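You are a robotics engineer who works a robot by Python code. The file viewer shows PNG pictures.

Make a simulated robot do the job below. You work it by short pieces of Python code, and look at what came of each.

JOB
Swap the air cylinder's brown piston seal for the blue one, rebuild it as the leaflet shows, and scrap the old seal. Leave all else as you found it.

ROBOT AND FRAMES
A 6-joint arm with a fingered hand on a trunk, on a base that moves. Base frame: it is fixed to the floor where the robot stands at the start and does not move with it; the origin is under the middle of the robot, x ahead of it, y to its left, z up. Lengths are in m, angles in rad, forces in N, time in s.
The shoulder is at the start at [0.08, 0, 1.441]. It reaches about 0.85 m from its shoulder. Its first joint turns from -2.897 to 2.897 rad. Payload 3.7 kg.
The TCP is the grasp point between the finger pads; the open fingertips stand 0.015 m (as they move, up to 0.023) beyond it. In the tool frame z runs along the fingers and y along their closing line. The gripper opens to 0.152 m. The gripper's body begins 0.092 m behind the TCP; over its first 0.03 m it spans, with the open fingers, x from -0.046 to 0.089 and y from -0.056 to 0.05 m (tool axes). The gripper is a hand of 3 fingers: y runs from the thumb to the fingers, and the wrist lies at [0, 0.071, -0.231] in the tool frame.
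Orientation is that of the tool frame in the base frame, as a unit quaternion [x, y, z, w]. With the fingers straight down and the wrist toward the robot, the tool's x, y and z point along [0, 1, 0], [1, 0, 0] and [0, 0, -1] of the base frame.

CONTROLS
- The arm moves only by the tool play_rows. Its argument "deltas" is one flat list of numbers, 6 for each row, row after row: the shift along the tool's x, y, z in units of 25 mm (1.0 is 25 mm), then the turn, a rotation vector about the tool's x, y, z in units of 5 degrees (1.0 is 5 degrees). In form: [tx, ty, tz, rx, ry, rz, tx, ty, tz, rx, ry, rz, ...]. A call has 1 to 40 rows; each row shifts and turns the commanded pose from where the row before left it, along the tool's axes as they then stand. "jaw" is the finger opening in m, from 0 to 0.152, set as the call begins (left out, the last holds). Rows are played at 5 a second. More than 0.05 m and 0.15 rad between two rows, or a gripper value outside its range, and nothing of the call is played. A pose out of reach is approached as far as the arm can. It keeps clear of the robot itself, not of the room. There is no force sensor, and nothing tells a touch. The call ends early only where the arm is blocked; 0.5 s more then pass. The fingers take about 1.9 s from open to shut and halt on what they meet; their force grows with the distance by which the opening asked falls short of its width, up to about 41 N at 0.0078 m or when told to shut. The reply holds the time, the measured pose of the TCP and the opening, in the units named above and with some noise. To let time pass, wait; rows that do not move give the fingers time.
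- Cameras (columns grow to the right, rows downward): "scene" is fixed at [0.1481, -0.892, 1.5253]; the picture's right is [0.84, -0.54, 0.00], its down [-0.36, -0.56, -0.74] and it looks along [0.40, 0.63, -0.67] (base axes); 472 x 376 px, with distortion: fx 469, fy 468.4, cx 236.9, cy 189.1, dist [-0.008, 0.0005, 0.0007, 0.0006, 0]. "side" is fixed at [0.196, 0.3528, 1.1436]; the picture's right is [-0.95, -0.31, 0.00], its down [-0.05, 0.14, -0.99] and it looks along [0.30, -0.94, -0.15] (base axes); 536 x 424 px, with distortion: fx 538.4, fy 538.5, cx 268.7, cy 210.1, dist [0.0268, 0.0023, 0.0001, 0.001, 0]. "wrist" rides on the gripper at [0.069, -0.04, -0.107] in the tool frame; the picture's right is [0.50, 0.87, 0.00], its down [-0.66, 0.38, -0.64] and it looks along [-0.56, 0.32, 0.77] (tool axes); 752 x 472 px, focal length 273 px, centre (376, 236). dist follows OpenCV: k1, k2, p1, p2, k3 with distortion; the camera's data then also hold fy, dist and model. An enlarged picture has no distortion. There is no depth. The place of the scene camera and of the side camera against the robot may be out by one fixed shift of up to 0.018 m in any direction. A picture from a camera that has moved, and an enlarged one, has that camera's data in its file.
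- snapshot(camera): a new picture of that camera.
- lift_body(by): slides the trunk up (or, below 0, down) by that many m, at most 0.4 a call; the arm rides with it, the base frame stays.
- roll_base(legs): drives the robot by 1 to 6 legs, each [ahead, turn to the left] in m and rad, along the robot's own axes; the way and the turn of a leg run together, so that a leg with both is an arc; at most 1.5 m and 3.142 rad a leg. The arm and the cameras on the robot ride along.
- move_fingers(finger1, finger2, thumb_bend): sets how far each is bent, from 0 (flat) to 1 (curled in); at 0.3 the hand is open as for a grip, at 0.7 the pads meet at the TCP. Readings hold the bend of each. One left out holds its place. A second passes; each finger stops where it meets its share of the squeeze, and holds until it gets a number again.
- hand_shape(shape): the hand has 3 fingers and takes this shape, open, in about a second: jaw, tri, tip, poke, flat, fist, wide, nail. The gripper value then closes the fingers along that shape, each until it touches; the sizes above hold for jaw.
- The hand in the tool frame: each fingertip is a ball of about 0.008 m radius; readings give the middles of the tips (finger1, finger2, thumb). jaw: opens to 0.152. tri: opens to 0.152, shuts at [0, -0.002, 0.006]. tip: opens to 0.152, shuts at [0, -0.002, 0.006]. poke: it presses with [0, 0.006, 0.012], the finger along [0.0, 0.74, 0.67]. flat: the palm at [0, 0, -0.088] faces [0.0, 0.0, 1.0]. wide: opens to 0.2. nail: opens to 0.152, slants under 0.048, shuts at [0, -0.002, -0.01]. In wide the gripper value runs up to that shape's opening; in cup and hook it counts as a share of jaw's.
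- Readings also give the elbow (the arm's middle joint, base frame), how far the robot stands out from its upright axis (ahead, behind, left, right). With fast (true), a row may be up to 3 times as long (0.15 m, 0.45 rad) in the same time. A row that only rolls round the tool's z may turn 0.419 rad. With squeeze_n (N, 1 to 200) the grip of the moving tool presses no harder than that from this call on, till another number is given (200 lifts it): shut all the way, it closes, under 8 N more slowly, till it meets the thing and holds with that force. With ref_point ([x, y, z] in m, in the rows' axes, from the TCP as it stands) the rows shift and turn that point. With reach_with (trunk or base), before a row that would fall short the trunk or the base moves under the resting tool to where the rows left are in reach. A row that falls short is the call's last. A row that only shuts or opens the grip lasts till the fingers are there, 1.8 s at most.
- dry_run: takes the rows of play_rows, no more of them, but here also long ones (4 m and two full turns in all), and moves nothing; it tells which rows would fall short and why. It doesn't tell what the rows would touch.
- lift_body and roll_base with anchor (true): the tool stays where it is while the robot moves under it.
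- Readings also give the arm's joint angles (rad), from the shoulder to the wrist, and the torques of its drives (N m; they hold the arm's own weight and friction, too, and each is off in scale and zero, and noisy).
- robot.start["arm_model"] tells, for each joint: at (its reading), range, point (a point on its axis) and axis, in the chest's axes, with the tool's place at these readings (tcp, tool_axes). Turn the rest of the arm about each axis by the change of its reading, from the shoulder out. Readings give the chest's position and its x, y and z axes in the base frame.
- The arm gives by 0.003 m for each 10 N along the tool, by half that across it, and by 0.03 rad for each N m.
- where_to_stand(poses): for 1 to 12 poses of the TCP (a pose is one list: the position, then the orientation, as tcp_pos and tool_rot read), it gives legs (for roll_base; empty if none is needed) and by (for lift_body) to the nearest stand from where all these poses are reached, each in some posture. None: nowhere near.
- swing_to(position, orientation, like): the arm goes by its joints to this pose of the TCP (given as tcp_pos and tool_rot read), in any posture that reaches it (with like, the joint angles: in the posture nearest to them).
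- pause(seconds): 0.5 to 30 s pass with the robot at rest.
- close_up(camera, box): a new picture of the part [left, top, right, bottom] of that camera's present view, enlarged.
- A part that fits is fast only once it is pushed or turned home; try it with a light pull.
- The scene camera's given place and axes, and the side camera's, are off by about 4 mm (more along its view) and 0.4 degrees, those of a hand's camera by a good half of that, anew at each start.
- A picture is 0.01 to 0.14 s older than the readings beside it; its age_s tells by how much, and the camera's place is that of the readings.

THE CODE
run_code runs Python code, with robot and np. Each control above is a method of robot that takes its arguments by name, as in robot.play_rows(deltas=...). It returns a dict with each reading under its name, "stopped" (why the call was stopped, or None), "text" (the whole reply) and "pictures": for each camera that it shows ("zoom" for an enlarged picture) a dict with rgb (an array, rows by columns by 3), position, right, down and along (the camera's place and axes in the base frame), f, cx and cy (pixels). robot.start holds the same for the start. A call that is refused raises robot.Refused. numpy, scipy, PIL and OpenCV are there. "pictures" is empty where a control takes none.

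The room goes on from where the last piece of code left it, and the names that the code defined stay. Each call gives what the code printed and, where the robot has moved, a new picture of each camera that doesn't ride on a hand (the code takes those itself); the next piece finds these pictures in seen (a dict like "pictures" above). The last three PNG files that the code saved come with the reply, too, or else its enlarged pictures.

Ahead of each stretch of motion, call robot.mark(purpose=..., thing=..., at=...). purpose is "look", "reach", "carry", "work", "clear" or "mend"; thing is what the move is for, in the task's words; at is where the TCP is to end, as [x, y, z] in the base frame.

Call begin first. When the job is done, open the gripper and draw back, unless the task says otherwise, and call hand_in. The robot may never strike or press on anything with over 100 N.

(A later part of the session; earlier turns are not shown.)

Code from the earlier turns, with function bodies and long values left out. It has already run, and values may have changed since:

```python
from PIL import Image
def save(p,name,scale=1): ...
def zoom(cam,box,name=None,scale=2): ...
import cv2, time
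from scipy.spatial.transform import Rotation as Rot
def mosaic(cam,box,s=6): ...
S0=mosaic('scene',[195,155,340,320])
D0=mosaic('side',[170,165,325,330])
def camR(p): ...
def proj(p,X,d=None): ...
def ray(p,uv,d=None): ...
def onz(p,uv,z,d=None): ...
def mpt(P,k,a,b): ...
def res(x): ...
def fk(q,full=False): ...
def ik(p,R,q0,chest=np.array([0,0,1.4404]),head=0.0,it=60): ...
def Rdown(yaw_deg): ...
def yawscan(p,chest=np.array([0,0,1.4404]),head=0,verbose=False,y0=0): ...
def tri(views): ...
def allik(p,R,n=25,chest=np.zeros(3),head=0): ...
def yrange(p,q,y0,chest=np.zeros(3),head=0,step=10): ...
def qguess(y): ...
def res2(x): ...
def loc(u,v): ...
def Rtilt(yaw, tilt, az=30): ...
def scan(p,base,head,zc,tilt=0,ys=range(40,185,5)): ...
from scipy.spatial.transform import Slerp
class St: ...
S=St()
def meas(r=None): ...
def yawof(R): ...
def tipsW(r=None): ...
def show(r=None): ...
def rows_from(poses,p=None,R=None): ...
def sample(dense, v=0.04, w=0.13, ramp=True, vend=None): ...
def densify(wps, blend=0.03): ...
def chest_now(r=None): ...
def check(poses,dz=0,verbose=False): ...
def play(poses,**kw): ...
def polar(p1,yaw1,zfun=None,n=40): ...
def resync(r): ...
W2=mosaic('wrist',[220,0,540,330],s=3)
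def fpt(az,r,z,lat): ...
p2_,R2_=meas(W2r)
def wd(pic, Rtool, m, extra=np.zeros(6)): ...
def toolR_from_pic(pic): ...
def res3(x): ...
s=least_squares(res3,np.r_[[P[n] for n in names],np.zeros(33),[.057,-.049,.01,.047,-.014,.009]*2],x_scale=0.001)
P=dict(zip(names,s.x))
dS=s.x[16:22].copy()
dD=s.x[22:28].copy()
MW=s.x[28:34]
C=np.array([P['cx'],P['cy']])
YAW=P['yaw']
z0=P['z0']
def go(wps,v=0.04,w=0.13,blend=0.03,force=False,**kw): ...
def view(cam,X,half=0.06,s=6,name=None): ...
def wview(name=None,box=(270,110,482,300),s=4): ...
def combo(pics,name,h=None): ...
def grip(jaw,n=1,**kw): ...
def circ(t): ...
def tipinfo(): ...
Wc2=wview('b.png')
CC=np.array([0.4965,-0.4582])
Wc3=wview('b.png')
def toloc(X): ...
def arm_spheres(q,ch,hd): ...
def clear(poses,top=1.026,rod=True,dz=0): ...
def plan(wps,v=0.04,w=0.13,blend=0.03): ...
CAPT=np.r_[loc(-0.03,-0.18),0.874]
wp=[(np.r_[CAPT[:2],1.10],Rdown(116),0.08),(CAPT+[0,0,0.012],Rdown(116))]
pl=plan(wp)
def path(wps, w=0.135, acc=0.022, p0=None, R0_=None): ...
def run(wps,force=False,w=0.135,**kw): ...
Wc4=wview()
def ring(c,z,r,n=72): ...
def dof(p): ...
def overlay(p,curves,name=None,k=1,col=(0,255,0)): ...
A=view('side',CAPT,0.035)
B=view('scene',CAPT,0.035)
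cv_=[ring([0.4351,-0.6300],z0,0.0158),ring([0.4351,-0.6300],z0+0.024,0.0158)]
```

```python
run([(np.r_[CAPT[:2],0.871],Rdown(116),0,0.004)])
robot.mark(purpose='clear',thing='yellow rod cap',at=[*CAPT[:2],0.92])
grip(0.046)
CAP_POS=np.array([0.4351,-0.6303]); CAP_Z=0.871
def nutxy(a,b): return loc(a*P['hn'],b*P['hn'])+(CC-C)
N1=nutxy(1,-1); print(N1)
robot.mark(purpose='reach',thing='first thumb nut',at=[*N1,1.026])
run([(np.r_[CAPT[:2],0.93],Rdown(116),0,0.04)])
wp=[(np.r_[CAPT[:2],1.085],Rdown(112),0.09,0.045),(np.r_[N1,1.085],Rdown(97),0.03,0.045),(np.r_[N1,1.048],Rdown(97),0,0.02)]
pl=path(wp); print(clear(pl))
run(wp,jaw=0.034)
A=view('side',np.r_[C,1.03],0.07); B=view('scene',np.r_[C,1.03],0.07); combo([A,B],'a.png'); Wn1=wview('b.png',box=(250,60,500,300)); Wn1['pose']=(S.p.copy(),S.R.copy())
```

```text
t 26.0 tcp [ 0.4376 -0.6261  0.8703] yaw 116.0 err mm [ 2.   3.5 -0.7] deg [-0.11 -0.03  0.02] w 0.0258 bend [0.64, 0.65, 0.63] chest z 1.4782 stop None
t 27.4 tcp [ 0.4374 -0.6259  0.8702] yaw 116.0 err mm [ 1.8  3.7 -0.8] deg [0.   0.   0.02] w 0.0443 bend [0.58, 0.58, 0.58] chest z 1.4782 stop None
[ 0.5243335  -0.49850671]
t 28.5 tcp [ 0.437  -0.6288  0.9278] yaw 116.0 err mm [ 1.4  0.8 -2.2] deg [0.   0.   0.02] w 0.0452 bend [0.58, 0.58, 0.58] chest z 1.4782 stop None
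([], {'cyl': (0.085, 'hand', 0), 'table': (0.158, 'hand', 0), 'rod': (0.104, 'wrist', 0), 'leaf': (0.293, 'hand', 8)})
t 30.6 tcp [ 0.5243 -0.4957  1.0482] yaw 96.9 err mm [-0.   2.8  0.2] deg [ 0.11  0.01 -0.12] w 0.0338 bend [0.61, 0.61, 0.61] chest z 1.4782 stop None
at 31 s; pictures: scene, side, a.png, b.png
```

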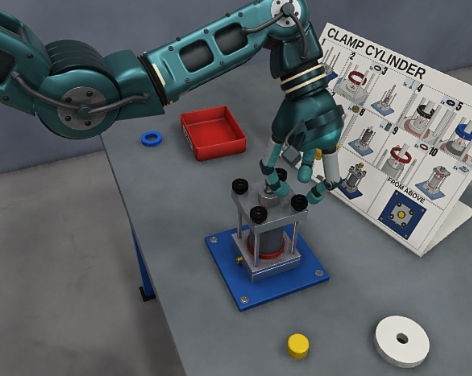

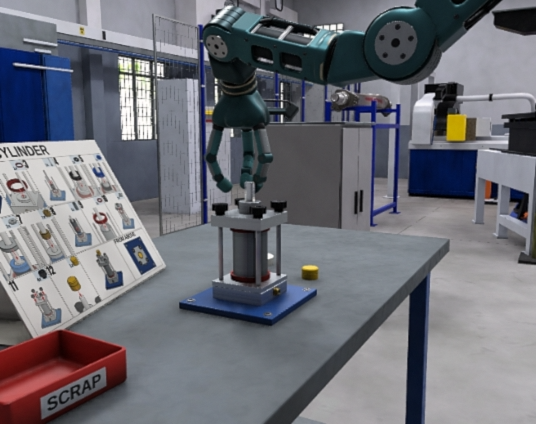

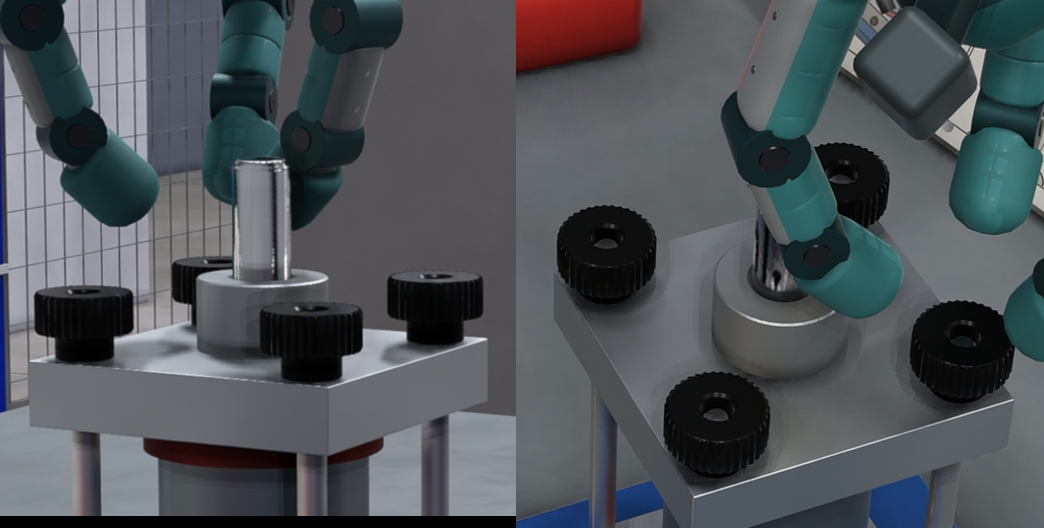

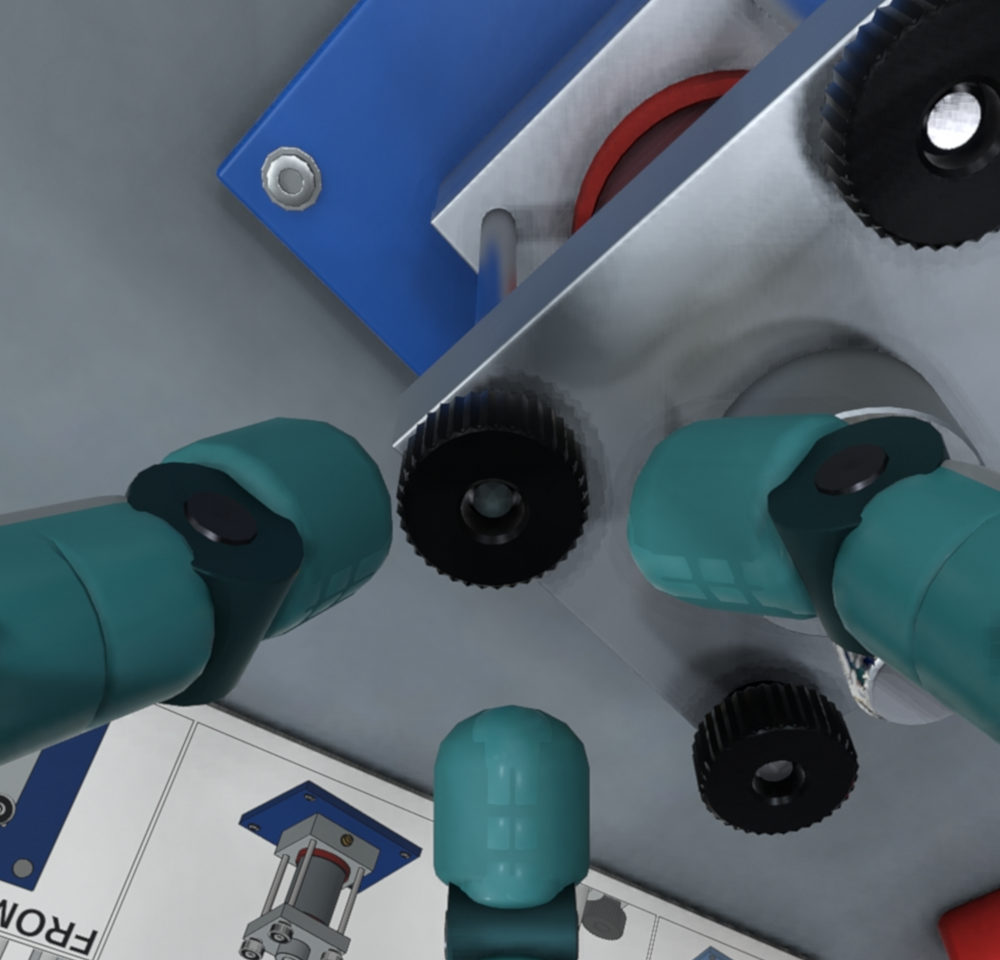

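```python
# wrist camera pose in the tool frame, from the bundle fit
d2=wd(W2,R2_,MW,np.r_[0,0,0,s.x[46:49]])
CAMP=R2_.T@(W2['position']+d2[:3]-p2_); CAMT=camR(W2)@Rot.from_rotvec(d2[3:]).as_matrix().T@R2_
print(CAMP.round(4),CAMT.round(4))
def wpic(pic,p=None,R=None):
    if p is None: p,R=pic['pose']
    o=dict(pic); Rc=CAMT@R.T; o.update(position=p+R@CAMP,right=Rc[0],down=Rc[1],along=Rc[2],d=None); return o
I3=np.eye(3); Z3=np.zeros(3)
print('cap top pred',proj(wpic(Wc2,Z3,I3),[0.0012,0.0002,-0.0085]))
def intool(pic,uv,zt):
    return onz(wpic(pic,Z3,I3),uv,zt)
print('nut in tool',intool(Wn1,(494,508),1.048-1.0242)*1000)
for n,uv,z in [('n+-',(494,508),1.0242),('n++',(777,774),1.0242),('n--',(957,126),1.0242),('s+-',(291,180),z0+P['zs'])]:
    print(n,onz(wpic(Wn1),uv,z).round(4))
print([nutxy(a,b).round(4) for a,b in((1,-1),(1,1),(-1,-1))],mpt(P,'s',1,-1).round(4))
Wc2['pose']=(np.r_[C,1.059],Rdown(121)); Wc3['pose']=(np.r_[CC,1.115],Rdown(121))
cv_=[ring(CC,1.0675-0.0015,0.0158),ring(CC,1.0555,0.0158),ring(CC,1.0245,0.0178)]+[ring(nutxy(a,b),1.0242,0.013) for a in(1,-1) for b in(1,-1)]
combo([overlay(wpic(Wc2),cv_),overlay(wpic(Wc3),cv_[2:]+[ring(CC,1.057,0.0062)])],'a.png')
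```

```text
[ 0.064  -0.0392 -0.1056] [[ 0.4997  0.8662 -0.0011]
 [-0.6649  0.3828 -0.6415]
 [-0.5552  0.3212  0.7672]]
cap top pred [[447.30302485 455.35745414]]
nut in tool [-0.5618912  -3.30043796 23.8       ]
n+- [ 0.5253 -0.5017  1.0242]
n++ [ 0.537  -0.4354  1.0242]
n-- [ 0.4583 -0.4898  1.0242]
s+- [ 0.554  -0.5427  0.8696]
[array([ 0.5243, -0.4985]), array([ 0.5368, -0.4304]), array([ 0.4562, -0.486 ])] [ 0.5542 -0.5401  0.8696]
at 31 s; pictures: a.png
```

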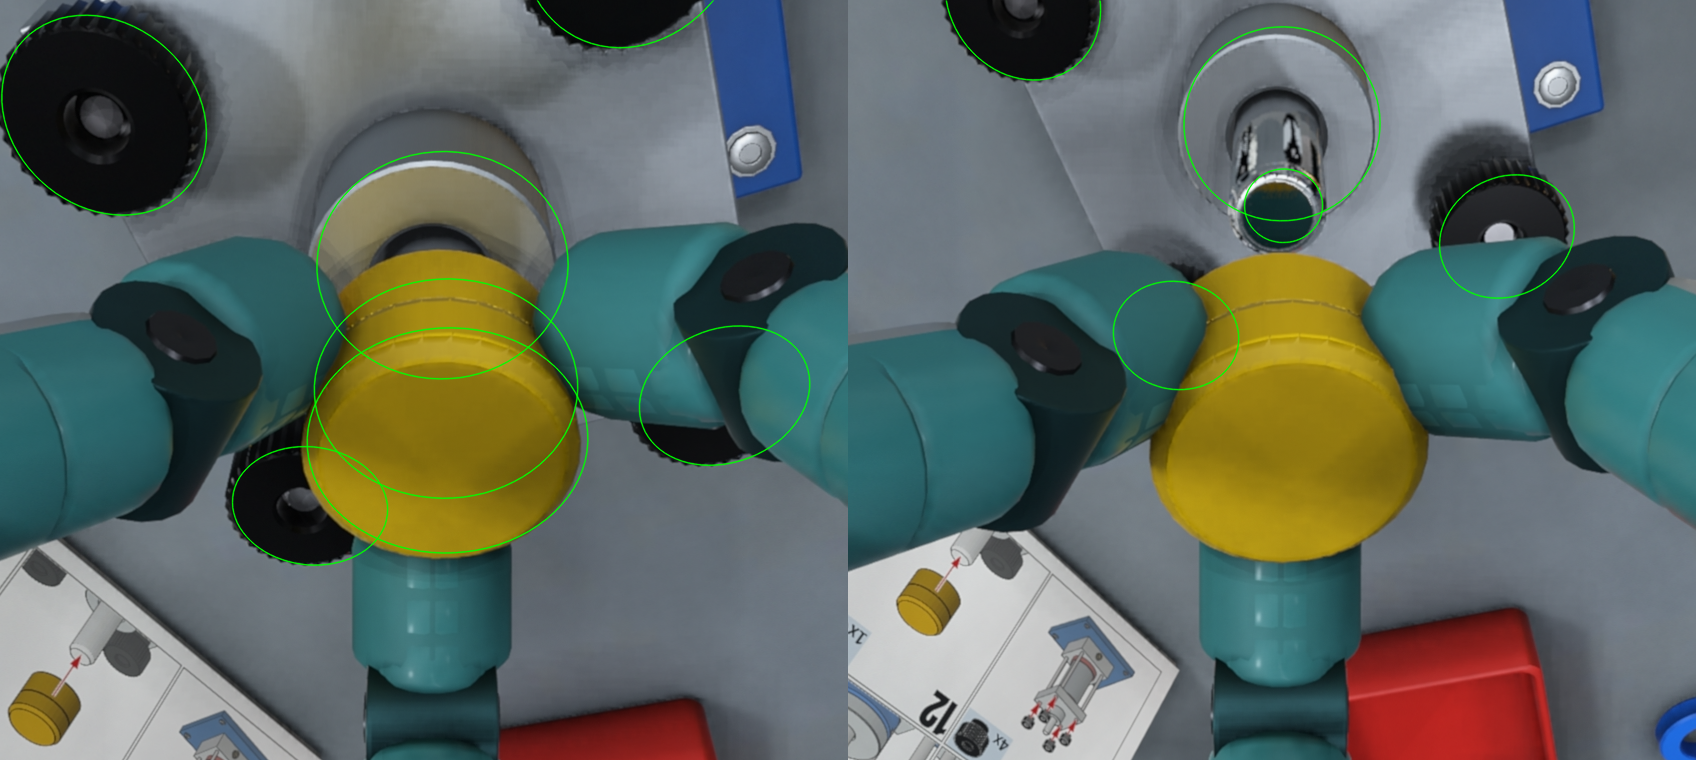

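```python
N1c=N1+[0.0007,-0.0026]
run([(np.r_[N1c,1.040],Rdown(97),0.004,0.015),(np.r_[N1c,1.0255],Rdown(97),0,0.012)])
Wn2=wview(box=(280,120,480,300)); Wn2['pose']=(S.p.copy(),S.R.copy())
A=view('side',np.r_[N1,1.03],0.05); B=view('scene',np.r_[N1,1.03],0.05)
combo([A,B,overlay(wpic(Wn2),[ring(N1c,1.0242,0.013)])],'a.png')
```

```text
t 31.5 tcp [ 0.5261 -0.4985  1.0254] yaw 96.9 err mm [ 1.1  2.6 -0.1] deg [ 0.12 -0.11 -0.12] w 0.0338 bend [0.61, 0.61, 0.61] chest z 1.4782 stop None
at 31 s; pictures: scene, side, a.png
```

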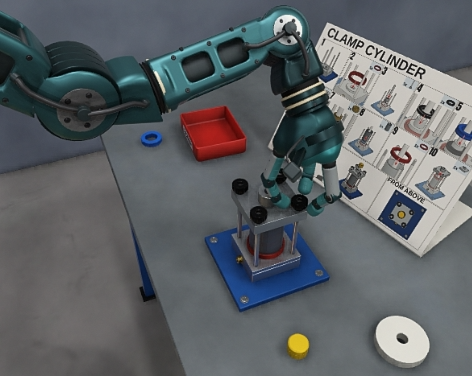

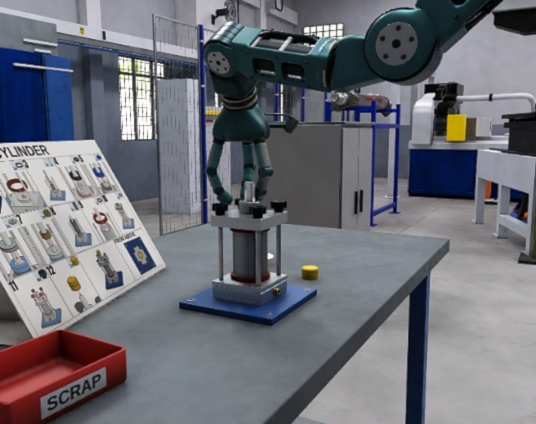

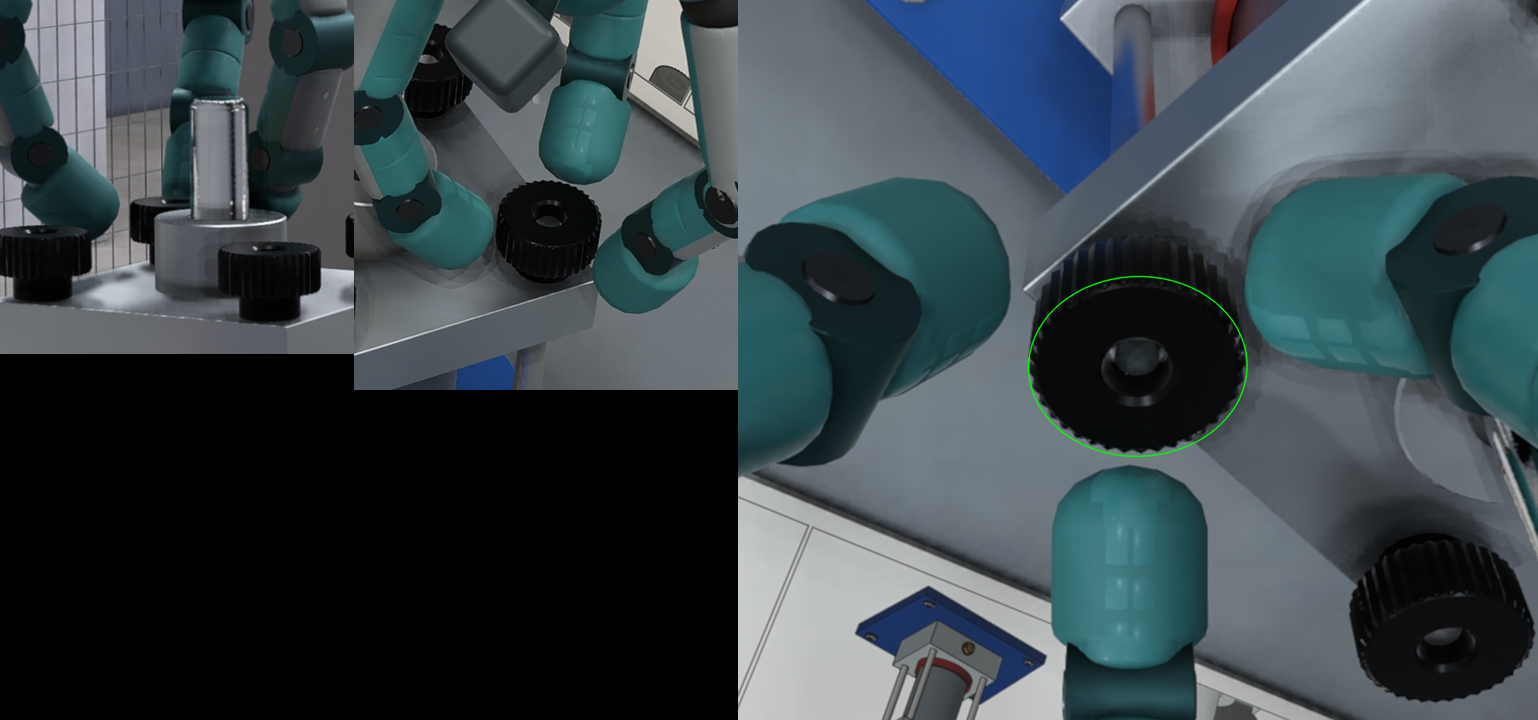

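```python
CAMP=CAMP+0.0008*np.array([0.5,0.866,0])
N1c=N1c+[-0.0005,0.0007]
def turn_rows(p,y0,y1,step=11.5,dz=0):
    n=max(1,int(np.ceil(abs(y1-y0)/step))); wts=np.ones(n+ (1 if n>2 else 0))
    if n>2: wts[0]=0.6; wts[-1]=0.5
    f=np.cumsum(wts)/wts.sum()
    return [(np.array(p)+[0,0,dz*k],Rdown(y0+(y1-y0)*k)) for k in f]
robot.mark(purpose='work',thing='unscrew the first thumb nut',at=[*N1c,1.0255])
S0n=view('scene',np.r_[N1,1.02],0.025)
play([(np.r_[N1c,1.0255],Rdown(97))]); grip(0.0,squeeze_n=15); tipinfo(); print(S.r['joint torques'])
Wn3=wview(box=(280,120,480,300))
play(turn_rows(S.p,97,154)); show(); tipinfo(); print(S.r['joint torques'],S.r['joint angles'])
Wn4=wview(box=(280,120,480,300)); combo([Wn3,Wn4],'b.png')
A=view('side',np.r_[N1,1.03],0.05); B=view('scene',np.r_[N1,1.03],0.05)
combo([A,B],'a.png')
```

```text
t 33.0 tcp [ 0.5273 -0.4971  1.0259] yaw 96.9 err mm [2.8 3.3 0.4] deg [ 0.12 -0.11 -0.12] w 0.0205 bend [0.65, 0.65, 0.64] chest z 1.4782 stop None
tips r [17.7 17.9 19.1] z [6.1 7.  6.3] centre(tool) [-0.1 -0.8] R 18.3 world(cmd) [ 0.5247 -0.5012  1.019 ]
[0.3, 15.79, -0.22, 5.64, -0.52, 0.35, 0.12]
t 34.6 tcp [ 0.527  -0.4974  1.0263] yaw 154.0 err mm [2.5 3.  0.8] deg [-0.04 -0.16  0.01] w 0.021 bend [0.65, 0.65, 0.64] chest z 1.4782 stop None
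tips r [17.7 17.9 17.7] z [6.1 7.  5.5] centre(tool) [-0.1  0.1] R 17.8 world(cmd) [ 0.5245 -0.5003  1.0193]
[0.7, 13.22, -0.13, 5.35, 0.11, 0.69, 0.1] [-0.089, 0.539, 0.0, 1.367, -0.15, -1.222, -2.92]
at 35 s; pictures: scene, side, b.png, a.png
```

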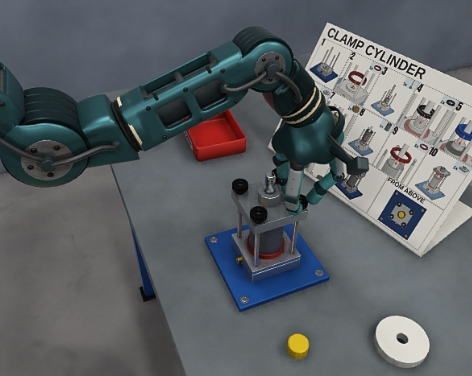

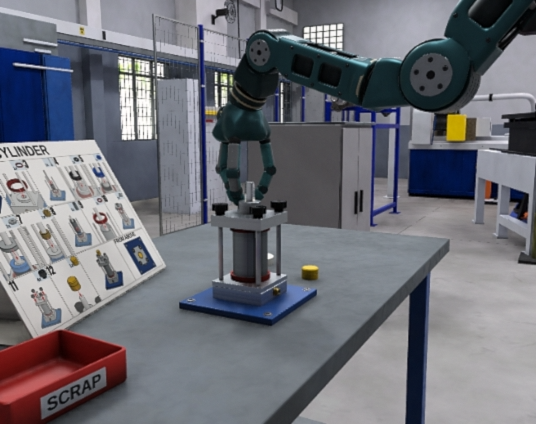

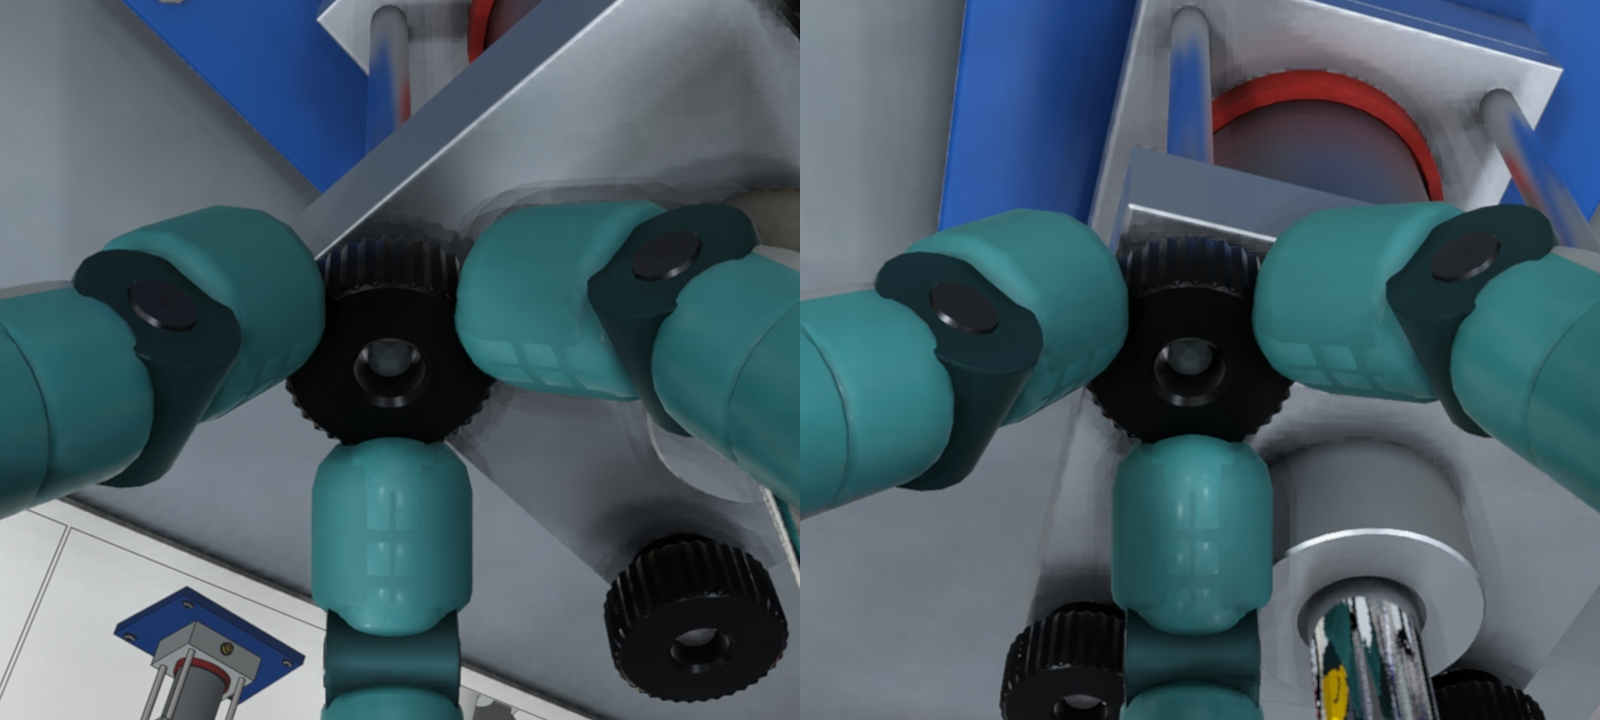

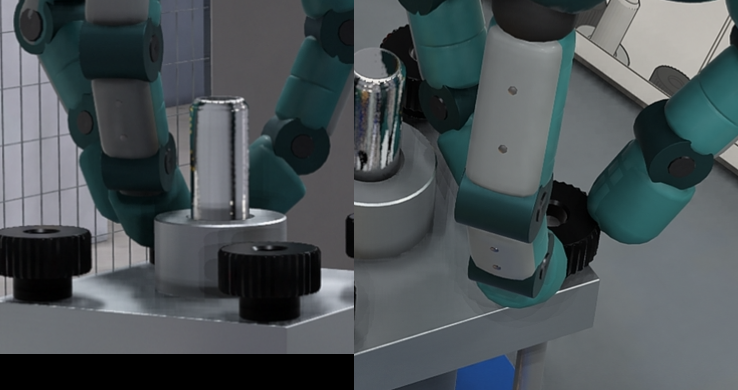

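```python
def back(y,jaw=0.033,p=None):
    p=S.p if p is None else p
    y0=yawof(S.R); play([(S.p,S.R)]+turn_rows(p,y0,y,step=16),jaw=jaw)
def stroke(y,sq=15,dz=0):
    y0=yawof(S.R); play([(S.p,S.R)]+turn_rows(S.p,y0,y,dz=dz),jaw=0.0,squeeze_n=sq)
def crop(p,X,half,k=4):
    uv=proj(p,X,dof(p))[0]; M=np.array([[k,0,k*(half-uv[0])],[0,k,k*(half-uv[1])]])
    return Image.fromarray(cv2.warpAffine(p['rgb'],M,(2*half*k,2*half*k),flags=cv2.INTER_CUBIC))
def bright(im,g=0.5): return Image.fromarray((255*(np.array(im)/255.)**g).astype(np.uint8))
t=S.r['time_s']; back(97); show(); print(S.r['time_s']-t)
XN=np.r_[N1,1.018]
A=view('side',XN,0.025); B=view('scene',XN,0.025)
combo([bright(crop(D0,XN,70,3)),bright(crop(A,XN,70,3)),bright(crop(S0,XN,70,3)),bright(crop(B,XN,70,3))],'a.png')
combo([bright(Image.fromarray(Wn3['rgb'][200:460,270:510]).resize((720,780),Image.BICUBIC)),bright(Image.fromarray(Wn4['rgb'][200:460,270:510]).resize((720,780),Image.BICUBIC))],'b.png')
```

```text
t 37.0 tcp [ 0.5265 -0.4986  1.0238] yaw 97.0 err mm [ 2.   1.8 -1.7] deg [ 0.02 -0.34 -0.  ] w 0.0337 bend [0.61, 0.61, 0.61] chest z 1.4782 stop None
2.3999999999999986
at 37 s; pictures: scene, side, a.png, b.png
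```

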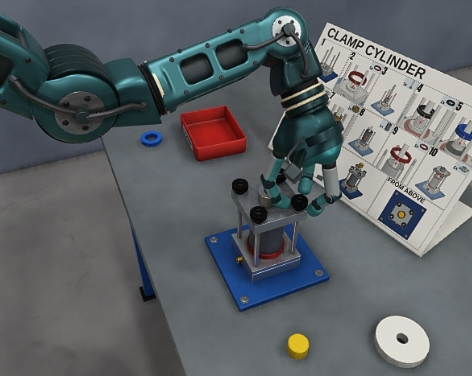

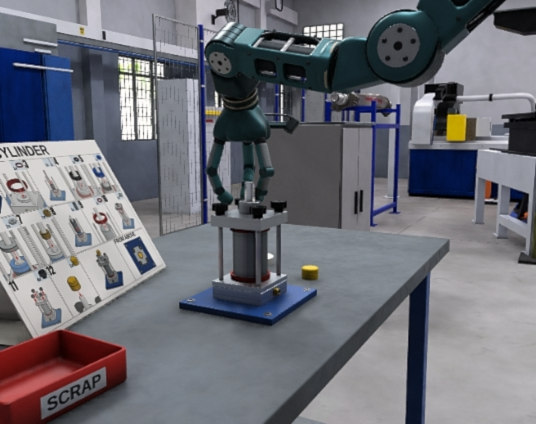

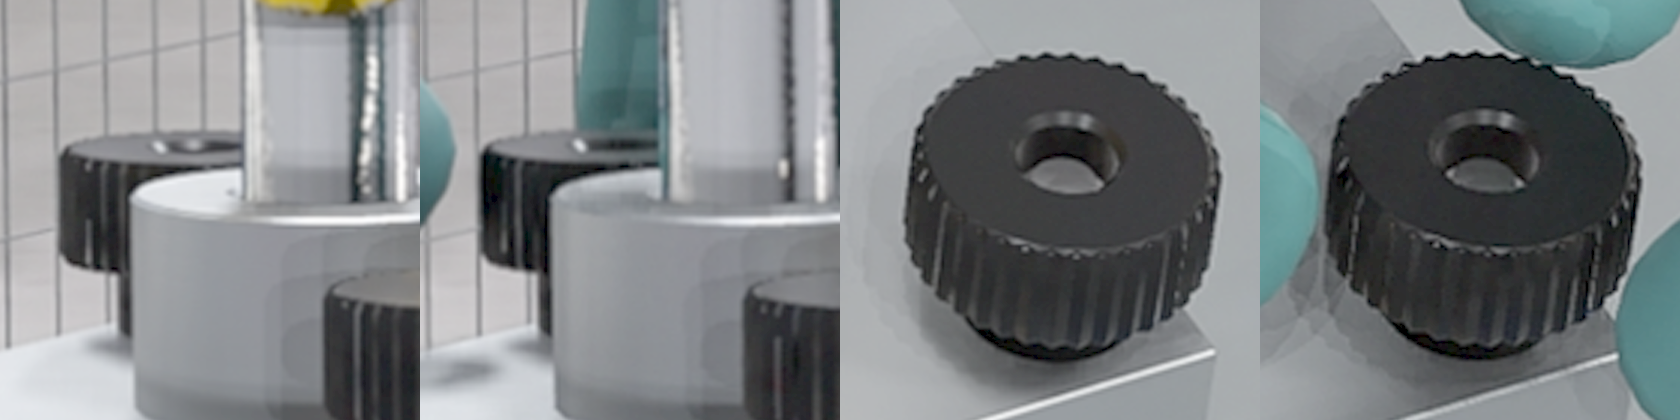

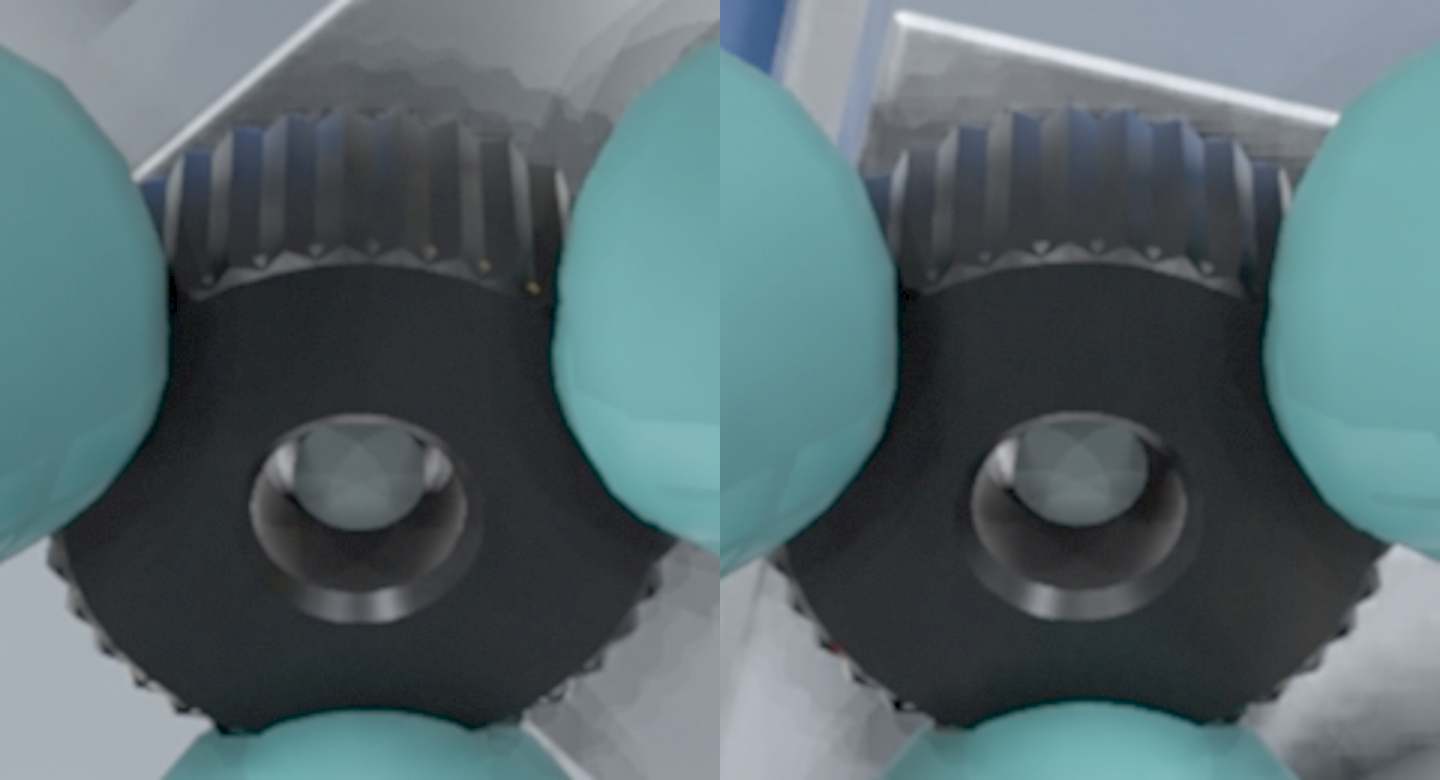

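```python
def hole():
    z=robot.close_up(camera='wrist',box=[378-62.7,210-39.3,378+62.7,210+39.3])['pictures']['zoom']
    return bright(Image.fromarray(z['rgb'][236-130:236+130,376-100:376+100]))
holes=[]; sides=[]; ZN=1.0250; turned=57
for i in range(4):
    stroke(155,dz=0.002); turned+=58; holes.append(hole())
    if i<3:
        back(97,p=np.r_[N1c,ZN]); sides.append(bright(crop(view('side',XN,0.01),XN,60,3)))
    print(turned,S.r['time_s'],S.r['stopped'])
show(); tipinfo()
combo(holes,'a.png'); combo([bright(crop(D0,XN,60,3))]+sides,'b.png')
```

```text
115 41.8 None
173 46.5 None
231 51.8 None
289 54.6 None
t 54.6 tcp [ 0.5267 -0.499   1.024 ] yaw 155.1 err mm [ 2.2  1.4 -3. ] deg [-0.12  0.19  0.09] w 0.0205 bend [0.65, 0.65, 0.65] chest z 1.4776 stop None
tips r [19.  18.2 17.1] z [4.8 5.4 6.1] centre(tool) [0.5 1. ] R 18.1 world(cmd) [ 0.5235 -0.5004  1.0216]
at 55 s; pictures: scene, side, a.png, b.png
```

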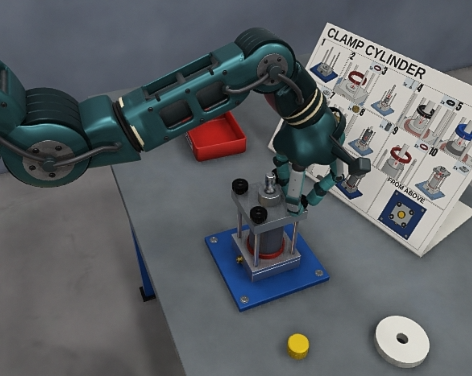

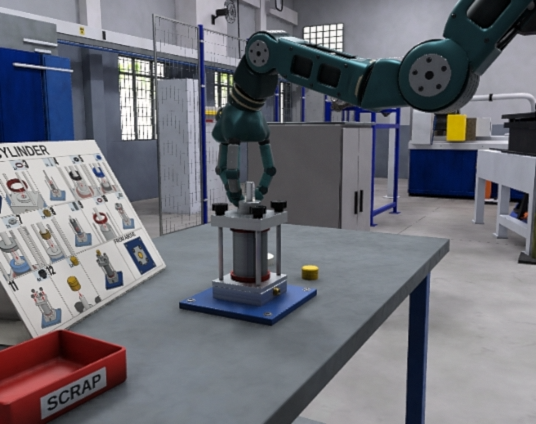

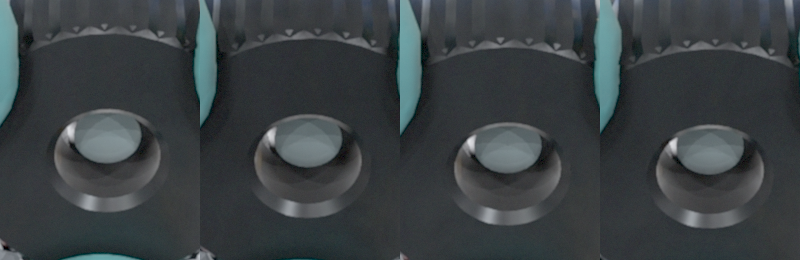

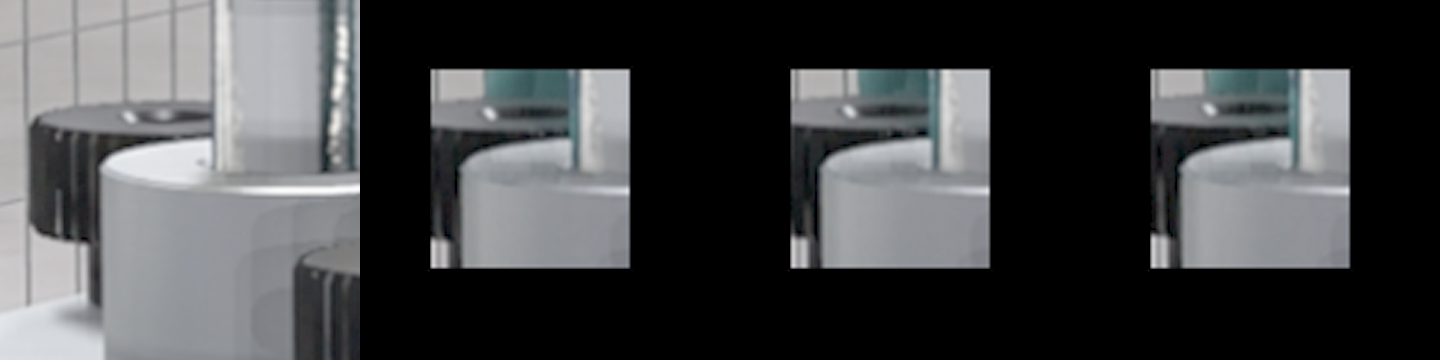

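```python
for p,R,r in S.log:
    pm,Rm=meas(r); print(r['time_s'],p.round(4),((pm-p)*1000).round(1),np.degrees(Rot.from_matrix(Rm@R.T).as_rotvec()).round(2),r['gripper_width'],r['joint torques'][1],r['joint torques'][3],r['joint torques'][6])
```

```text
6.0 [0.575 0.08  1.15 ] [-0.6  1.   1.4] [-0.15  0.06  0.05] 0.0555 15.03 4.74 0.14
17.4 [ 0.4975 -0.458   1.06  ] [ 2.2  1.9 -0.4] [-0.25  0.05 -0.04] 0.0555 14.04 5.48 0.17
19.7 [ 0.4975 -0.458   1.06  ] [ 0.8  2.3 -2.1] [-0.25  0.05 -0.04] 0.0284 15.06 6.35 0.03
22.2 [ 0.4965 -0.4582  1.115 ] [ 1.4  2.3 -1.3] [-0.25  0.05 -0.04] 0.0269 14.16 5.01 0.11
25.1 [ 0.4356 -0.6296  0.875 ] [ 1.7  1.6 -1.5] [0.   0.   0.02] 0.0262 13.23 5.43 0.09
26.0 [ 0.4356 -0.6296  0.871 ] [ 2.   3.5 -0.7] [-0.11 -0.03  0.02] 0.0258 13.36 5.52 0.13
27.4 [ 0.4356 -0.6296  0.871 ] [ 1.8  3.7 -0.8] [0.   0.   0.02] 0.0443 13.79 5.0 0.12
28.5 [ 0.4356 -0.6296  0.93  ] [ 1.4  0.8 -2.2] [0.   0.   0.02] 0.0452 13.95 5.35 0.08
30.6 [ 0.5243 -0.4985  1.048 ] [-0.   2.8  0.2] [ 0.11  0.01 -0.12] 0.0338 16.17 5.52 0.17
31.5 [ 0.525  -0.5011  1.0255] [ 1.1  2.6 -0.1] [ 0.12 -0.11 -0.12] 0.0338 15.38 5.5 0.1
31.9 [ 0.5245 -0.5004  1.0255] [3.  3.3 0.5] [ 0.12 -0.11 -0.12] 0.0338 15.72 5.39 0.1
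33.0 [ 0.5245 -0.5004  1.0255] [2.8 3.3 0.4] [ 0.12 -0.11 -0.12] 0.0205 15.79 5.64 0.12
34.6 [ 0.5245 -0.5004  1.0255] [2.5 3.  0.8] [-0.04 -0.16  0.01] 0.021 13.22 5.35 0.1
37.0 [ 0.5245 -0.5004  1.0255] [ 2.   1.8 -1.7] [ 0.02 -0.34 -0.  ] 0.0337 16.27 5.03 0.14
39.4 [ 0.5245 -0.5004  1.0275] [ 2.4  0.8 -2.7] [-0.12  0.19 -0.16] 0.0203 15.56 6.87 0.02
41.8 [ 0.5245 -0.5004  1.025 ] [ 2.1  1.6 -0.9] [-0.1  -0.24 -0.23] 0.0327 16.29 5.02 0.13
44.2 [ 0.5245 -0.5004  1.027 ] [ 2.5  2.4 -2.3] [-0.32  0.07 -0.16] 0.0228 16.83 7.49 0.18
46.5 [ 0.5245 -0.5004  1.025 ] [ 1.   2.2 -0.7] [ 0.01 -0.23 -0.35] 0.033 16.47 5.2 0.14
49.4 [ 0.5245 -0.5004  1.027 ] [ 1.5  2.  -2.2] [ 0.    0.   -0.07] 0.0213 15.72 5.97 0.07
51.8 [ 0.5245 -0.5004  1.025 ] [ 1.3  1.5 -1.1] [-0.1  -0.24 -0.12] 0.0325 16.07 4.93 0.1
54.6 [ 0.5245 -0.5004  1.027 ] [ 2.2  1.4 -3. ] [-0.12  0.19  0.09] 0.0205 14.87 6.1 0.16
at 55 s; pictures: none, as the robot has not moved
```

```python
def gap(im):
    g=cv2.GaussianBlur(np.array(im.convert('L')).astype(np.float32),(0,0),1.2)
    # column through the hole: find chamfer's bright band (lowest) and the rod end's lower edge
    best=None
    sub=g[90:258,70:150]; d=np.diff(sub,axis=0)
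    col=sub[:,25:50].mean(1); dc=np.diff(col)
    e2=np.argmin(dc[95:])+95            # chamfer -> top face
    e1=np.argmin(dc[e2-100 if e2>100 else 0:e2-25])+(e2-100 if e2>100 else 0)
    return int(e2+90),int(e2-e1)
print([gap(h) for h in holes])
t0=time.time(); last=gap(holes[-1])[1]; new=[]
for i in range(8):
    ZN=1.0250+turned/360*0.00125
    back(97,p=np.r_[N1c,ZN]); stroke(155,dz=0.002); turned+=58; h=hole(); holes.append(h); new.append(h); g=gap(h)
    print(turned,g,S.r['time_s'],S.r['stopped'],S.r['tcp_pos'],S.r['joint torques'][3])
    if g[1]-last>6 or S.r['stopped']: break
    last=g[1]
print(time.time()-t0); combo(new,'a.png')
```

```text
[(211, 50), (217, 51), (224, 53), (227, 54)]
347 (218, 55) 59.9 None [0.5272, -0.4993, 1.0243] 6.49
405 (213, 56) 64.9 None [0.5263, -0.4981, 1.0263] 7.36
463 (223, 58) 70.1 None [0.5269, -0.4985, 1.025] 6.68
521 (216, 59) 75.0 None [0.5273, -0.4982, 1.0255] 6.6
579 (216, 61) 80.4 None [0.5267, -0.4984, 1.0246] 6.63
637 (226, 62) 85.6 None [0.5257, -0.499, 1.025] 6.37
695 (219, 64) 90.9 None [0.5278, -0.4987, 1.0248] 6.53
753 (220, 66) 95.9 None [0.5266, -0.4996, 1.0262] 6.74
63.16888689994812
at 96 s; pictures: scene, side, a.png
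```

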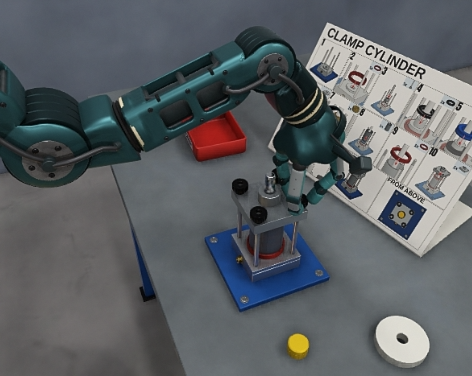

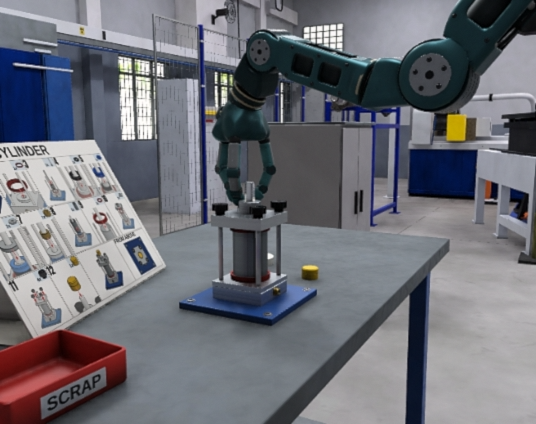

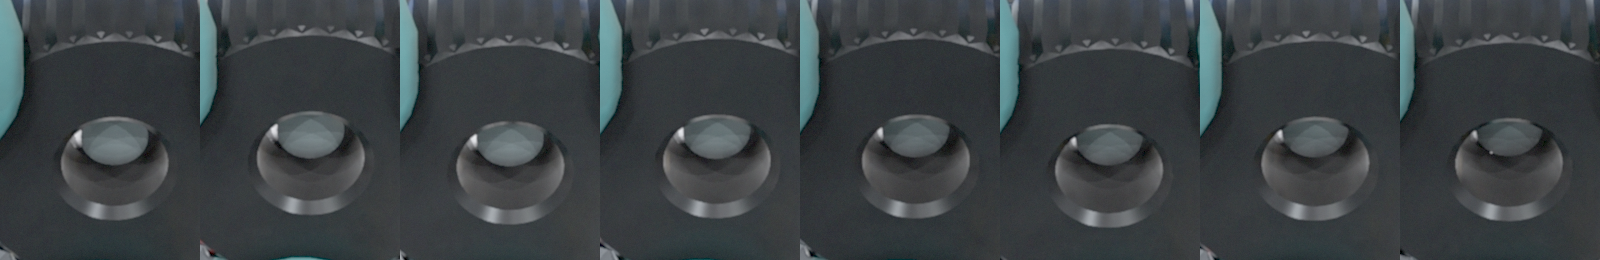

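```python
new=[]
for i in range(9):
    ZN=1.0252+turned/360*0.00125
    back(97,p=np.r_[N1c,ZN]); stroke(155,dz=0.002); turned+=58; h=hole(); holes.append(h); new.append(h); g=gap(h)
    print(turned,g,S.r['time_s'],S.r['stopped'],S.r['tcp_pos'],S.r['joint torques'][3])
    if abs(g[1]-last)>6 or S.r['stopped']: break
    last=g[1]
combo(new,'a.png')
```

```text
811 (212, 67) 101.3 None [0.5259, -0.4982, 1.0266] 6.81
869 (221, 67) 106.3 None [0.5264, -0.4997, 1.0279] 6.9
927 (205, 68) 111.6 None [0.5269, -0.4977, 1.0279] 6.19
985 (224, 71) 117.5 None [0.5261, -0.4984, 1.0261] 7.72
1043 (220, 72) 122.2 None [0.5267, -0.4976, 1.026] 6.37
1101 (218, 73) 127.7 None [0.5272, -0.4986, 1.0268] 6.31
1159 (233, 98) 133.0 None [0.5262, -0.498, 1.0276] 5.34
at 133 s; pictures: scene, side, a.png
```

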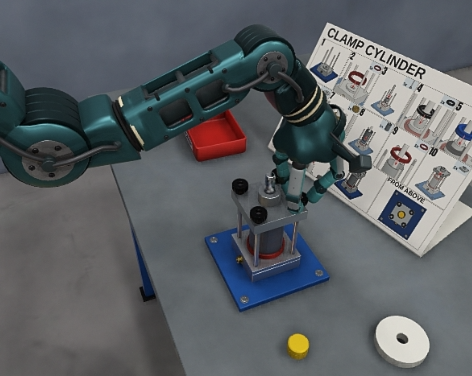

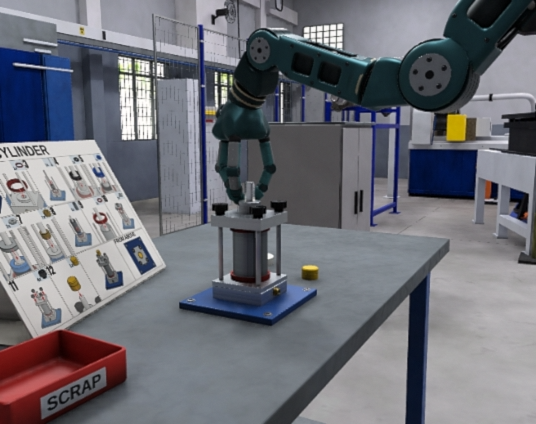

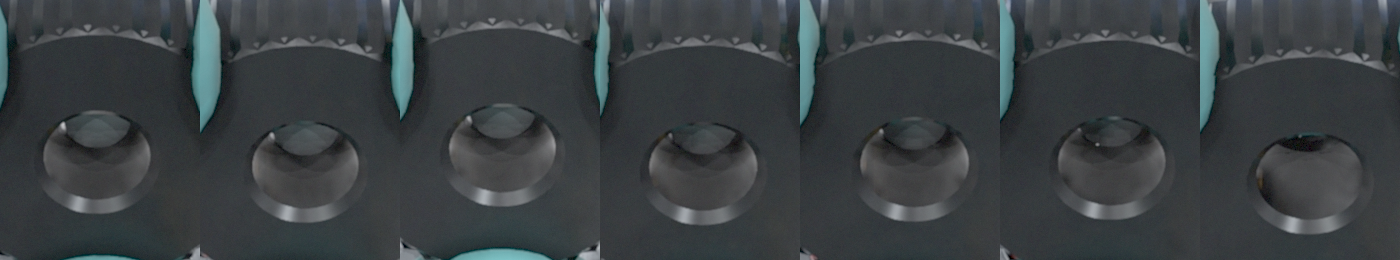

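```python
print(S.p); tipinfo()
NT=[np.r_[loc(-0.145,v),0.876] for v in(-0.09,-0.03,0.03,0.09)]
robot.mark(purpose='carry',thing='first thumb nut',at=NT[0].tolist())
run([(S.p+[0,0,0.012],S.R,0.003,0.008),(np.r_[N1c,1.085],Rdown(140),0,0.03)],squeeze_n=8); tipinfo()
A=view('side',np.r_[N1,1.05],0.06); B=view('scene',np.r_[N1,1.05],0.06); Wn5=wview(box=(300,90,460,270))
combo([A,B,Wn5],'a.png')
```

```text
[ 0.5245335  -0.50040671  1.03102292]
tips r [18.5 17.5 17.3] z [5.9 6.5 5.2] centre(tool) [0.6 0.4] R 17.8 world(cmd) [ 0.5239 -0.5007  1.0252]
t 134.4 tcp [ 0.5257 -0.498   1.0818] yaw 139.9 err mm [ 1.2  2.4 -3.2] deg [-0.06 -0.15 -0.1 ] w 0.0215 bend [0.65, 0.65, 0.64] chest z 1.4776 stop None
tips r [18.5 17.5 17.2] z [5.9 6.5 5.8] centre(tool) [0.6 0.5] R 17.7 world(cmd) [ 0.5238 -0.5005  1.0789]
at 134 s; pictures: scene, side, a.png
```

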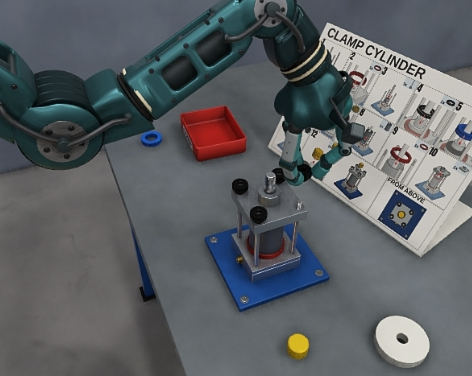

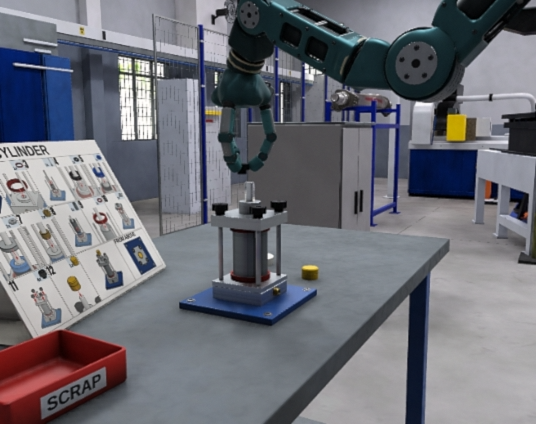

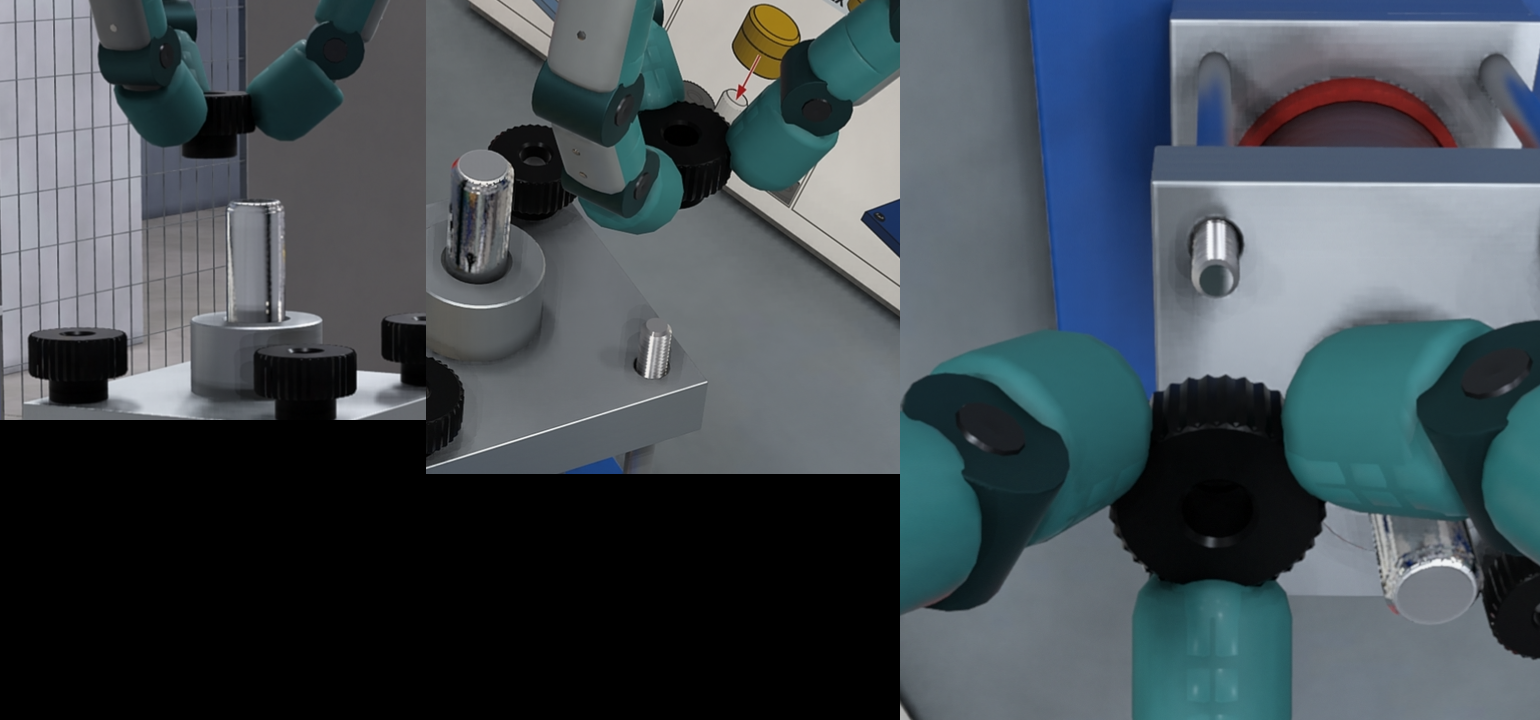

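```python
BIAS=np.array([0.0017,0.0022,-0.0010])   # readings minus my working frame
def err(r=None): return np.array((r or S.r)['tcp_pos'])-BIAS-S.p
def sync(g=0.5):
    S.p=S.p+g*err()
S.p=S.p+np.array([-0.0002,0,-0.0018])
NT=[np.r_[loc(-0.145,v),0.875] for v in(-0.09,-0.03,0.03,0.09)]
wp=[(np.r_[NT[0][:2],1.088],Rdown(120),0.06,0.045),(NT[0]+[0,0,0.010],Rdown(115),0,0.045),(NT[0]+[0,0,0.0],Rdown(115),0,0.006)]
pl=path(wp); print(clear(pl))
run(wp); print((err()*1000).round(1)); tipinfo()
A=view('side',NT[0],0.04); B=view('scene',NT[0],0.04); Wn5=wview(box=(300,110,460,270),s=3)
combo([A,B,Wn5],'a.png')
```

```text
([], {'cyl': (0.052, 'hand', 10), 'table': (0.082, 'hand', 10), 'rod': (0.111, 'wrist', 10), 'leaf': (0.334, 'hand', 0)})
t 137.6 tcp [ 0.3395 -0.5182  0.8741] yaw 114.8 err mm [ 0.8  2.2 -0.9] deg [-0.09 -0.14 -0.18] w 0.0216 bend [0.65, 0.65, 0.64] chest z 1.4776 stop None
[-0.9 -0.   0.1]
tips r [18.5 17.5 17.2] z [5.9 6.5 5.8] centre(tool) [0.6 0.5] R 17.7 world(cmd) [ 0.3379 -0.5202  0.8689]
at 138 s; pictures: scene, side, a.png
```

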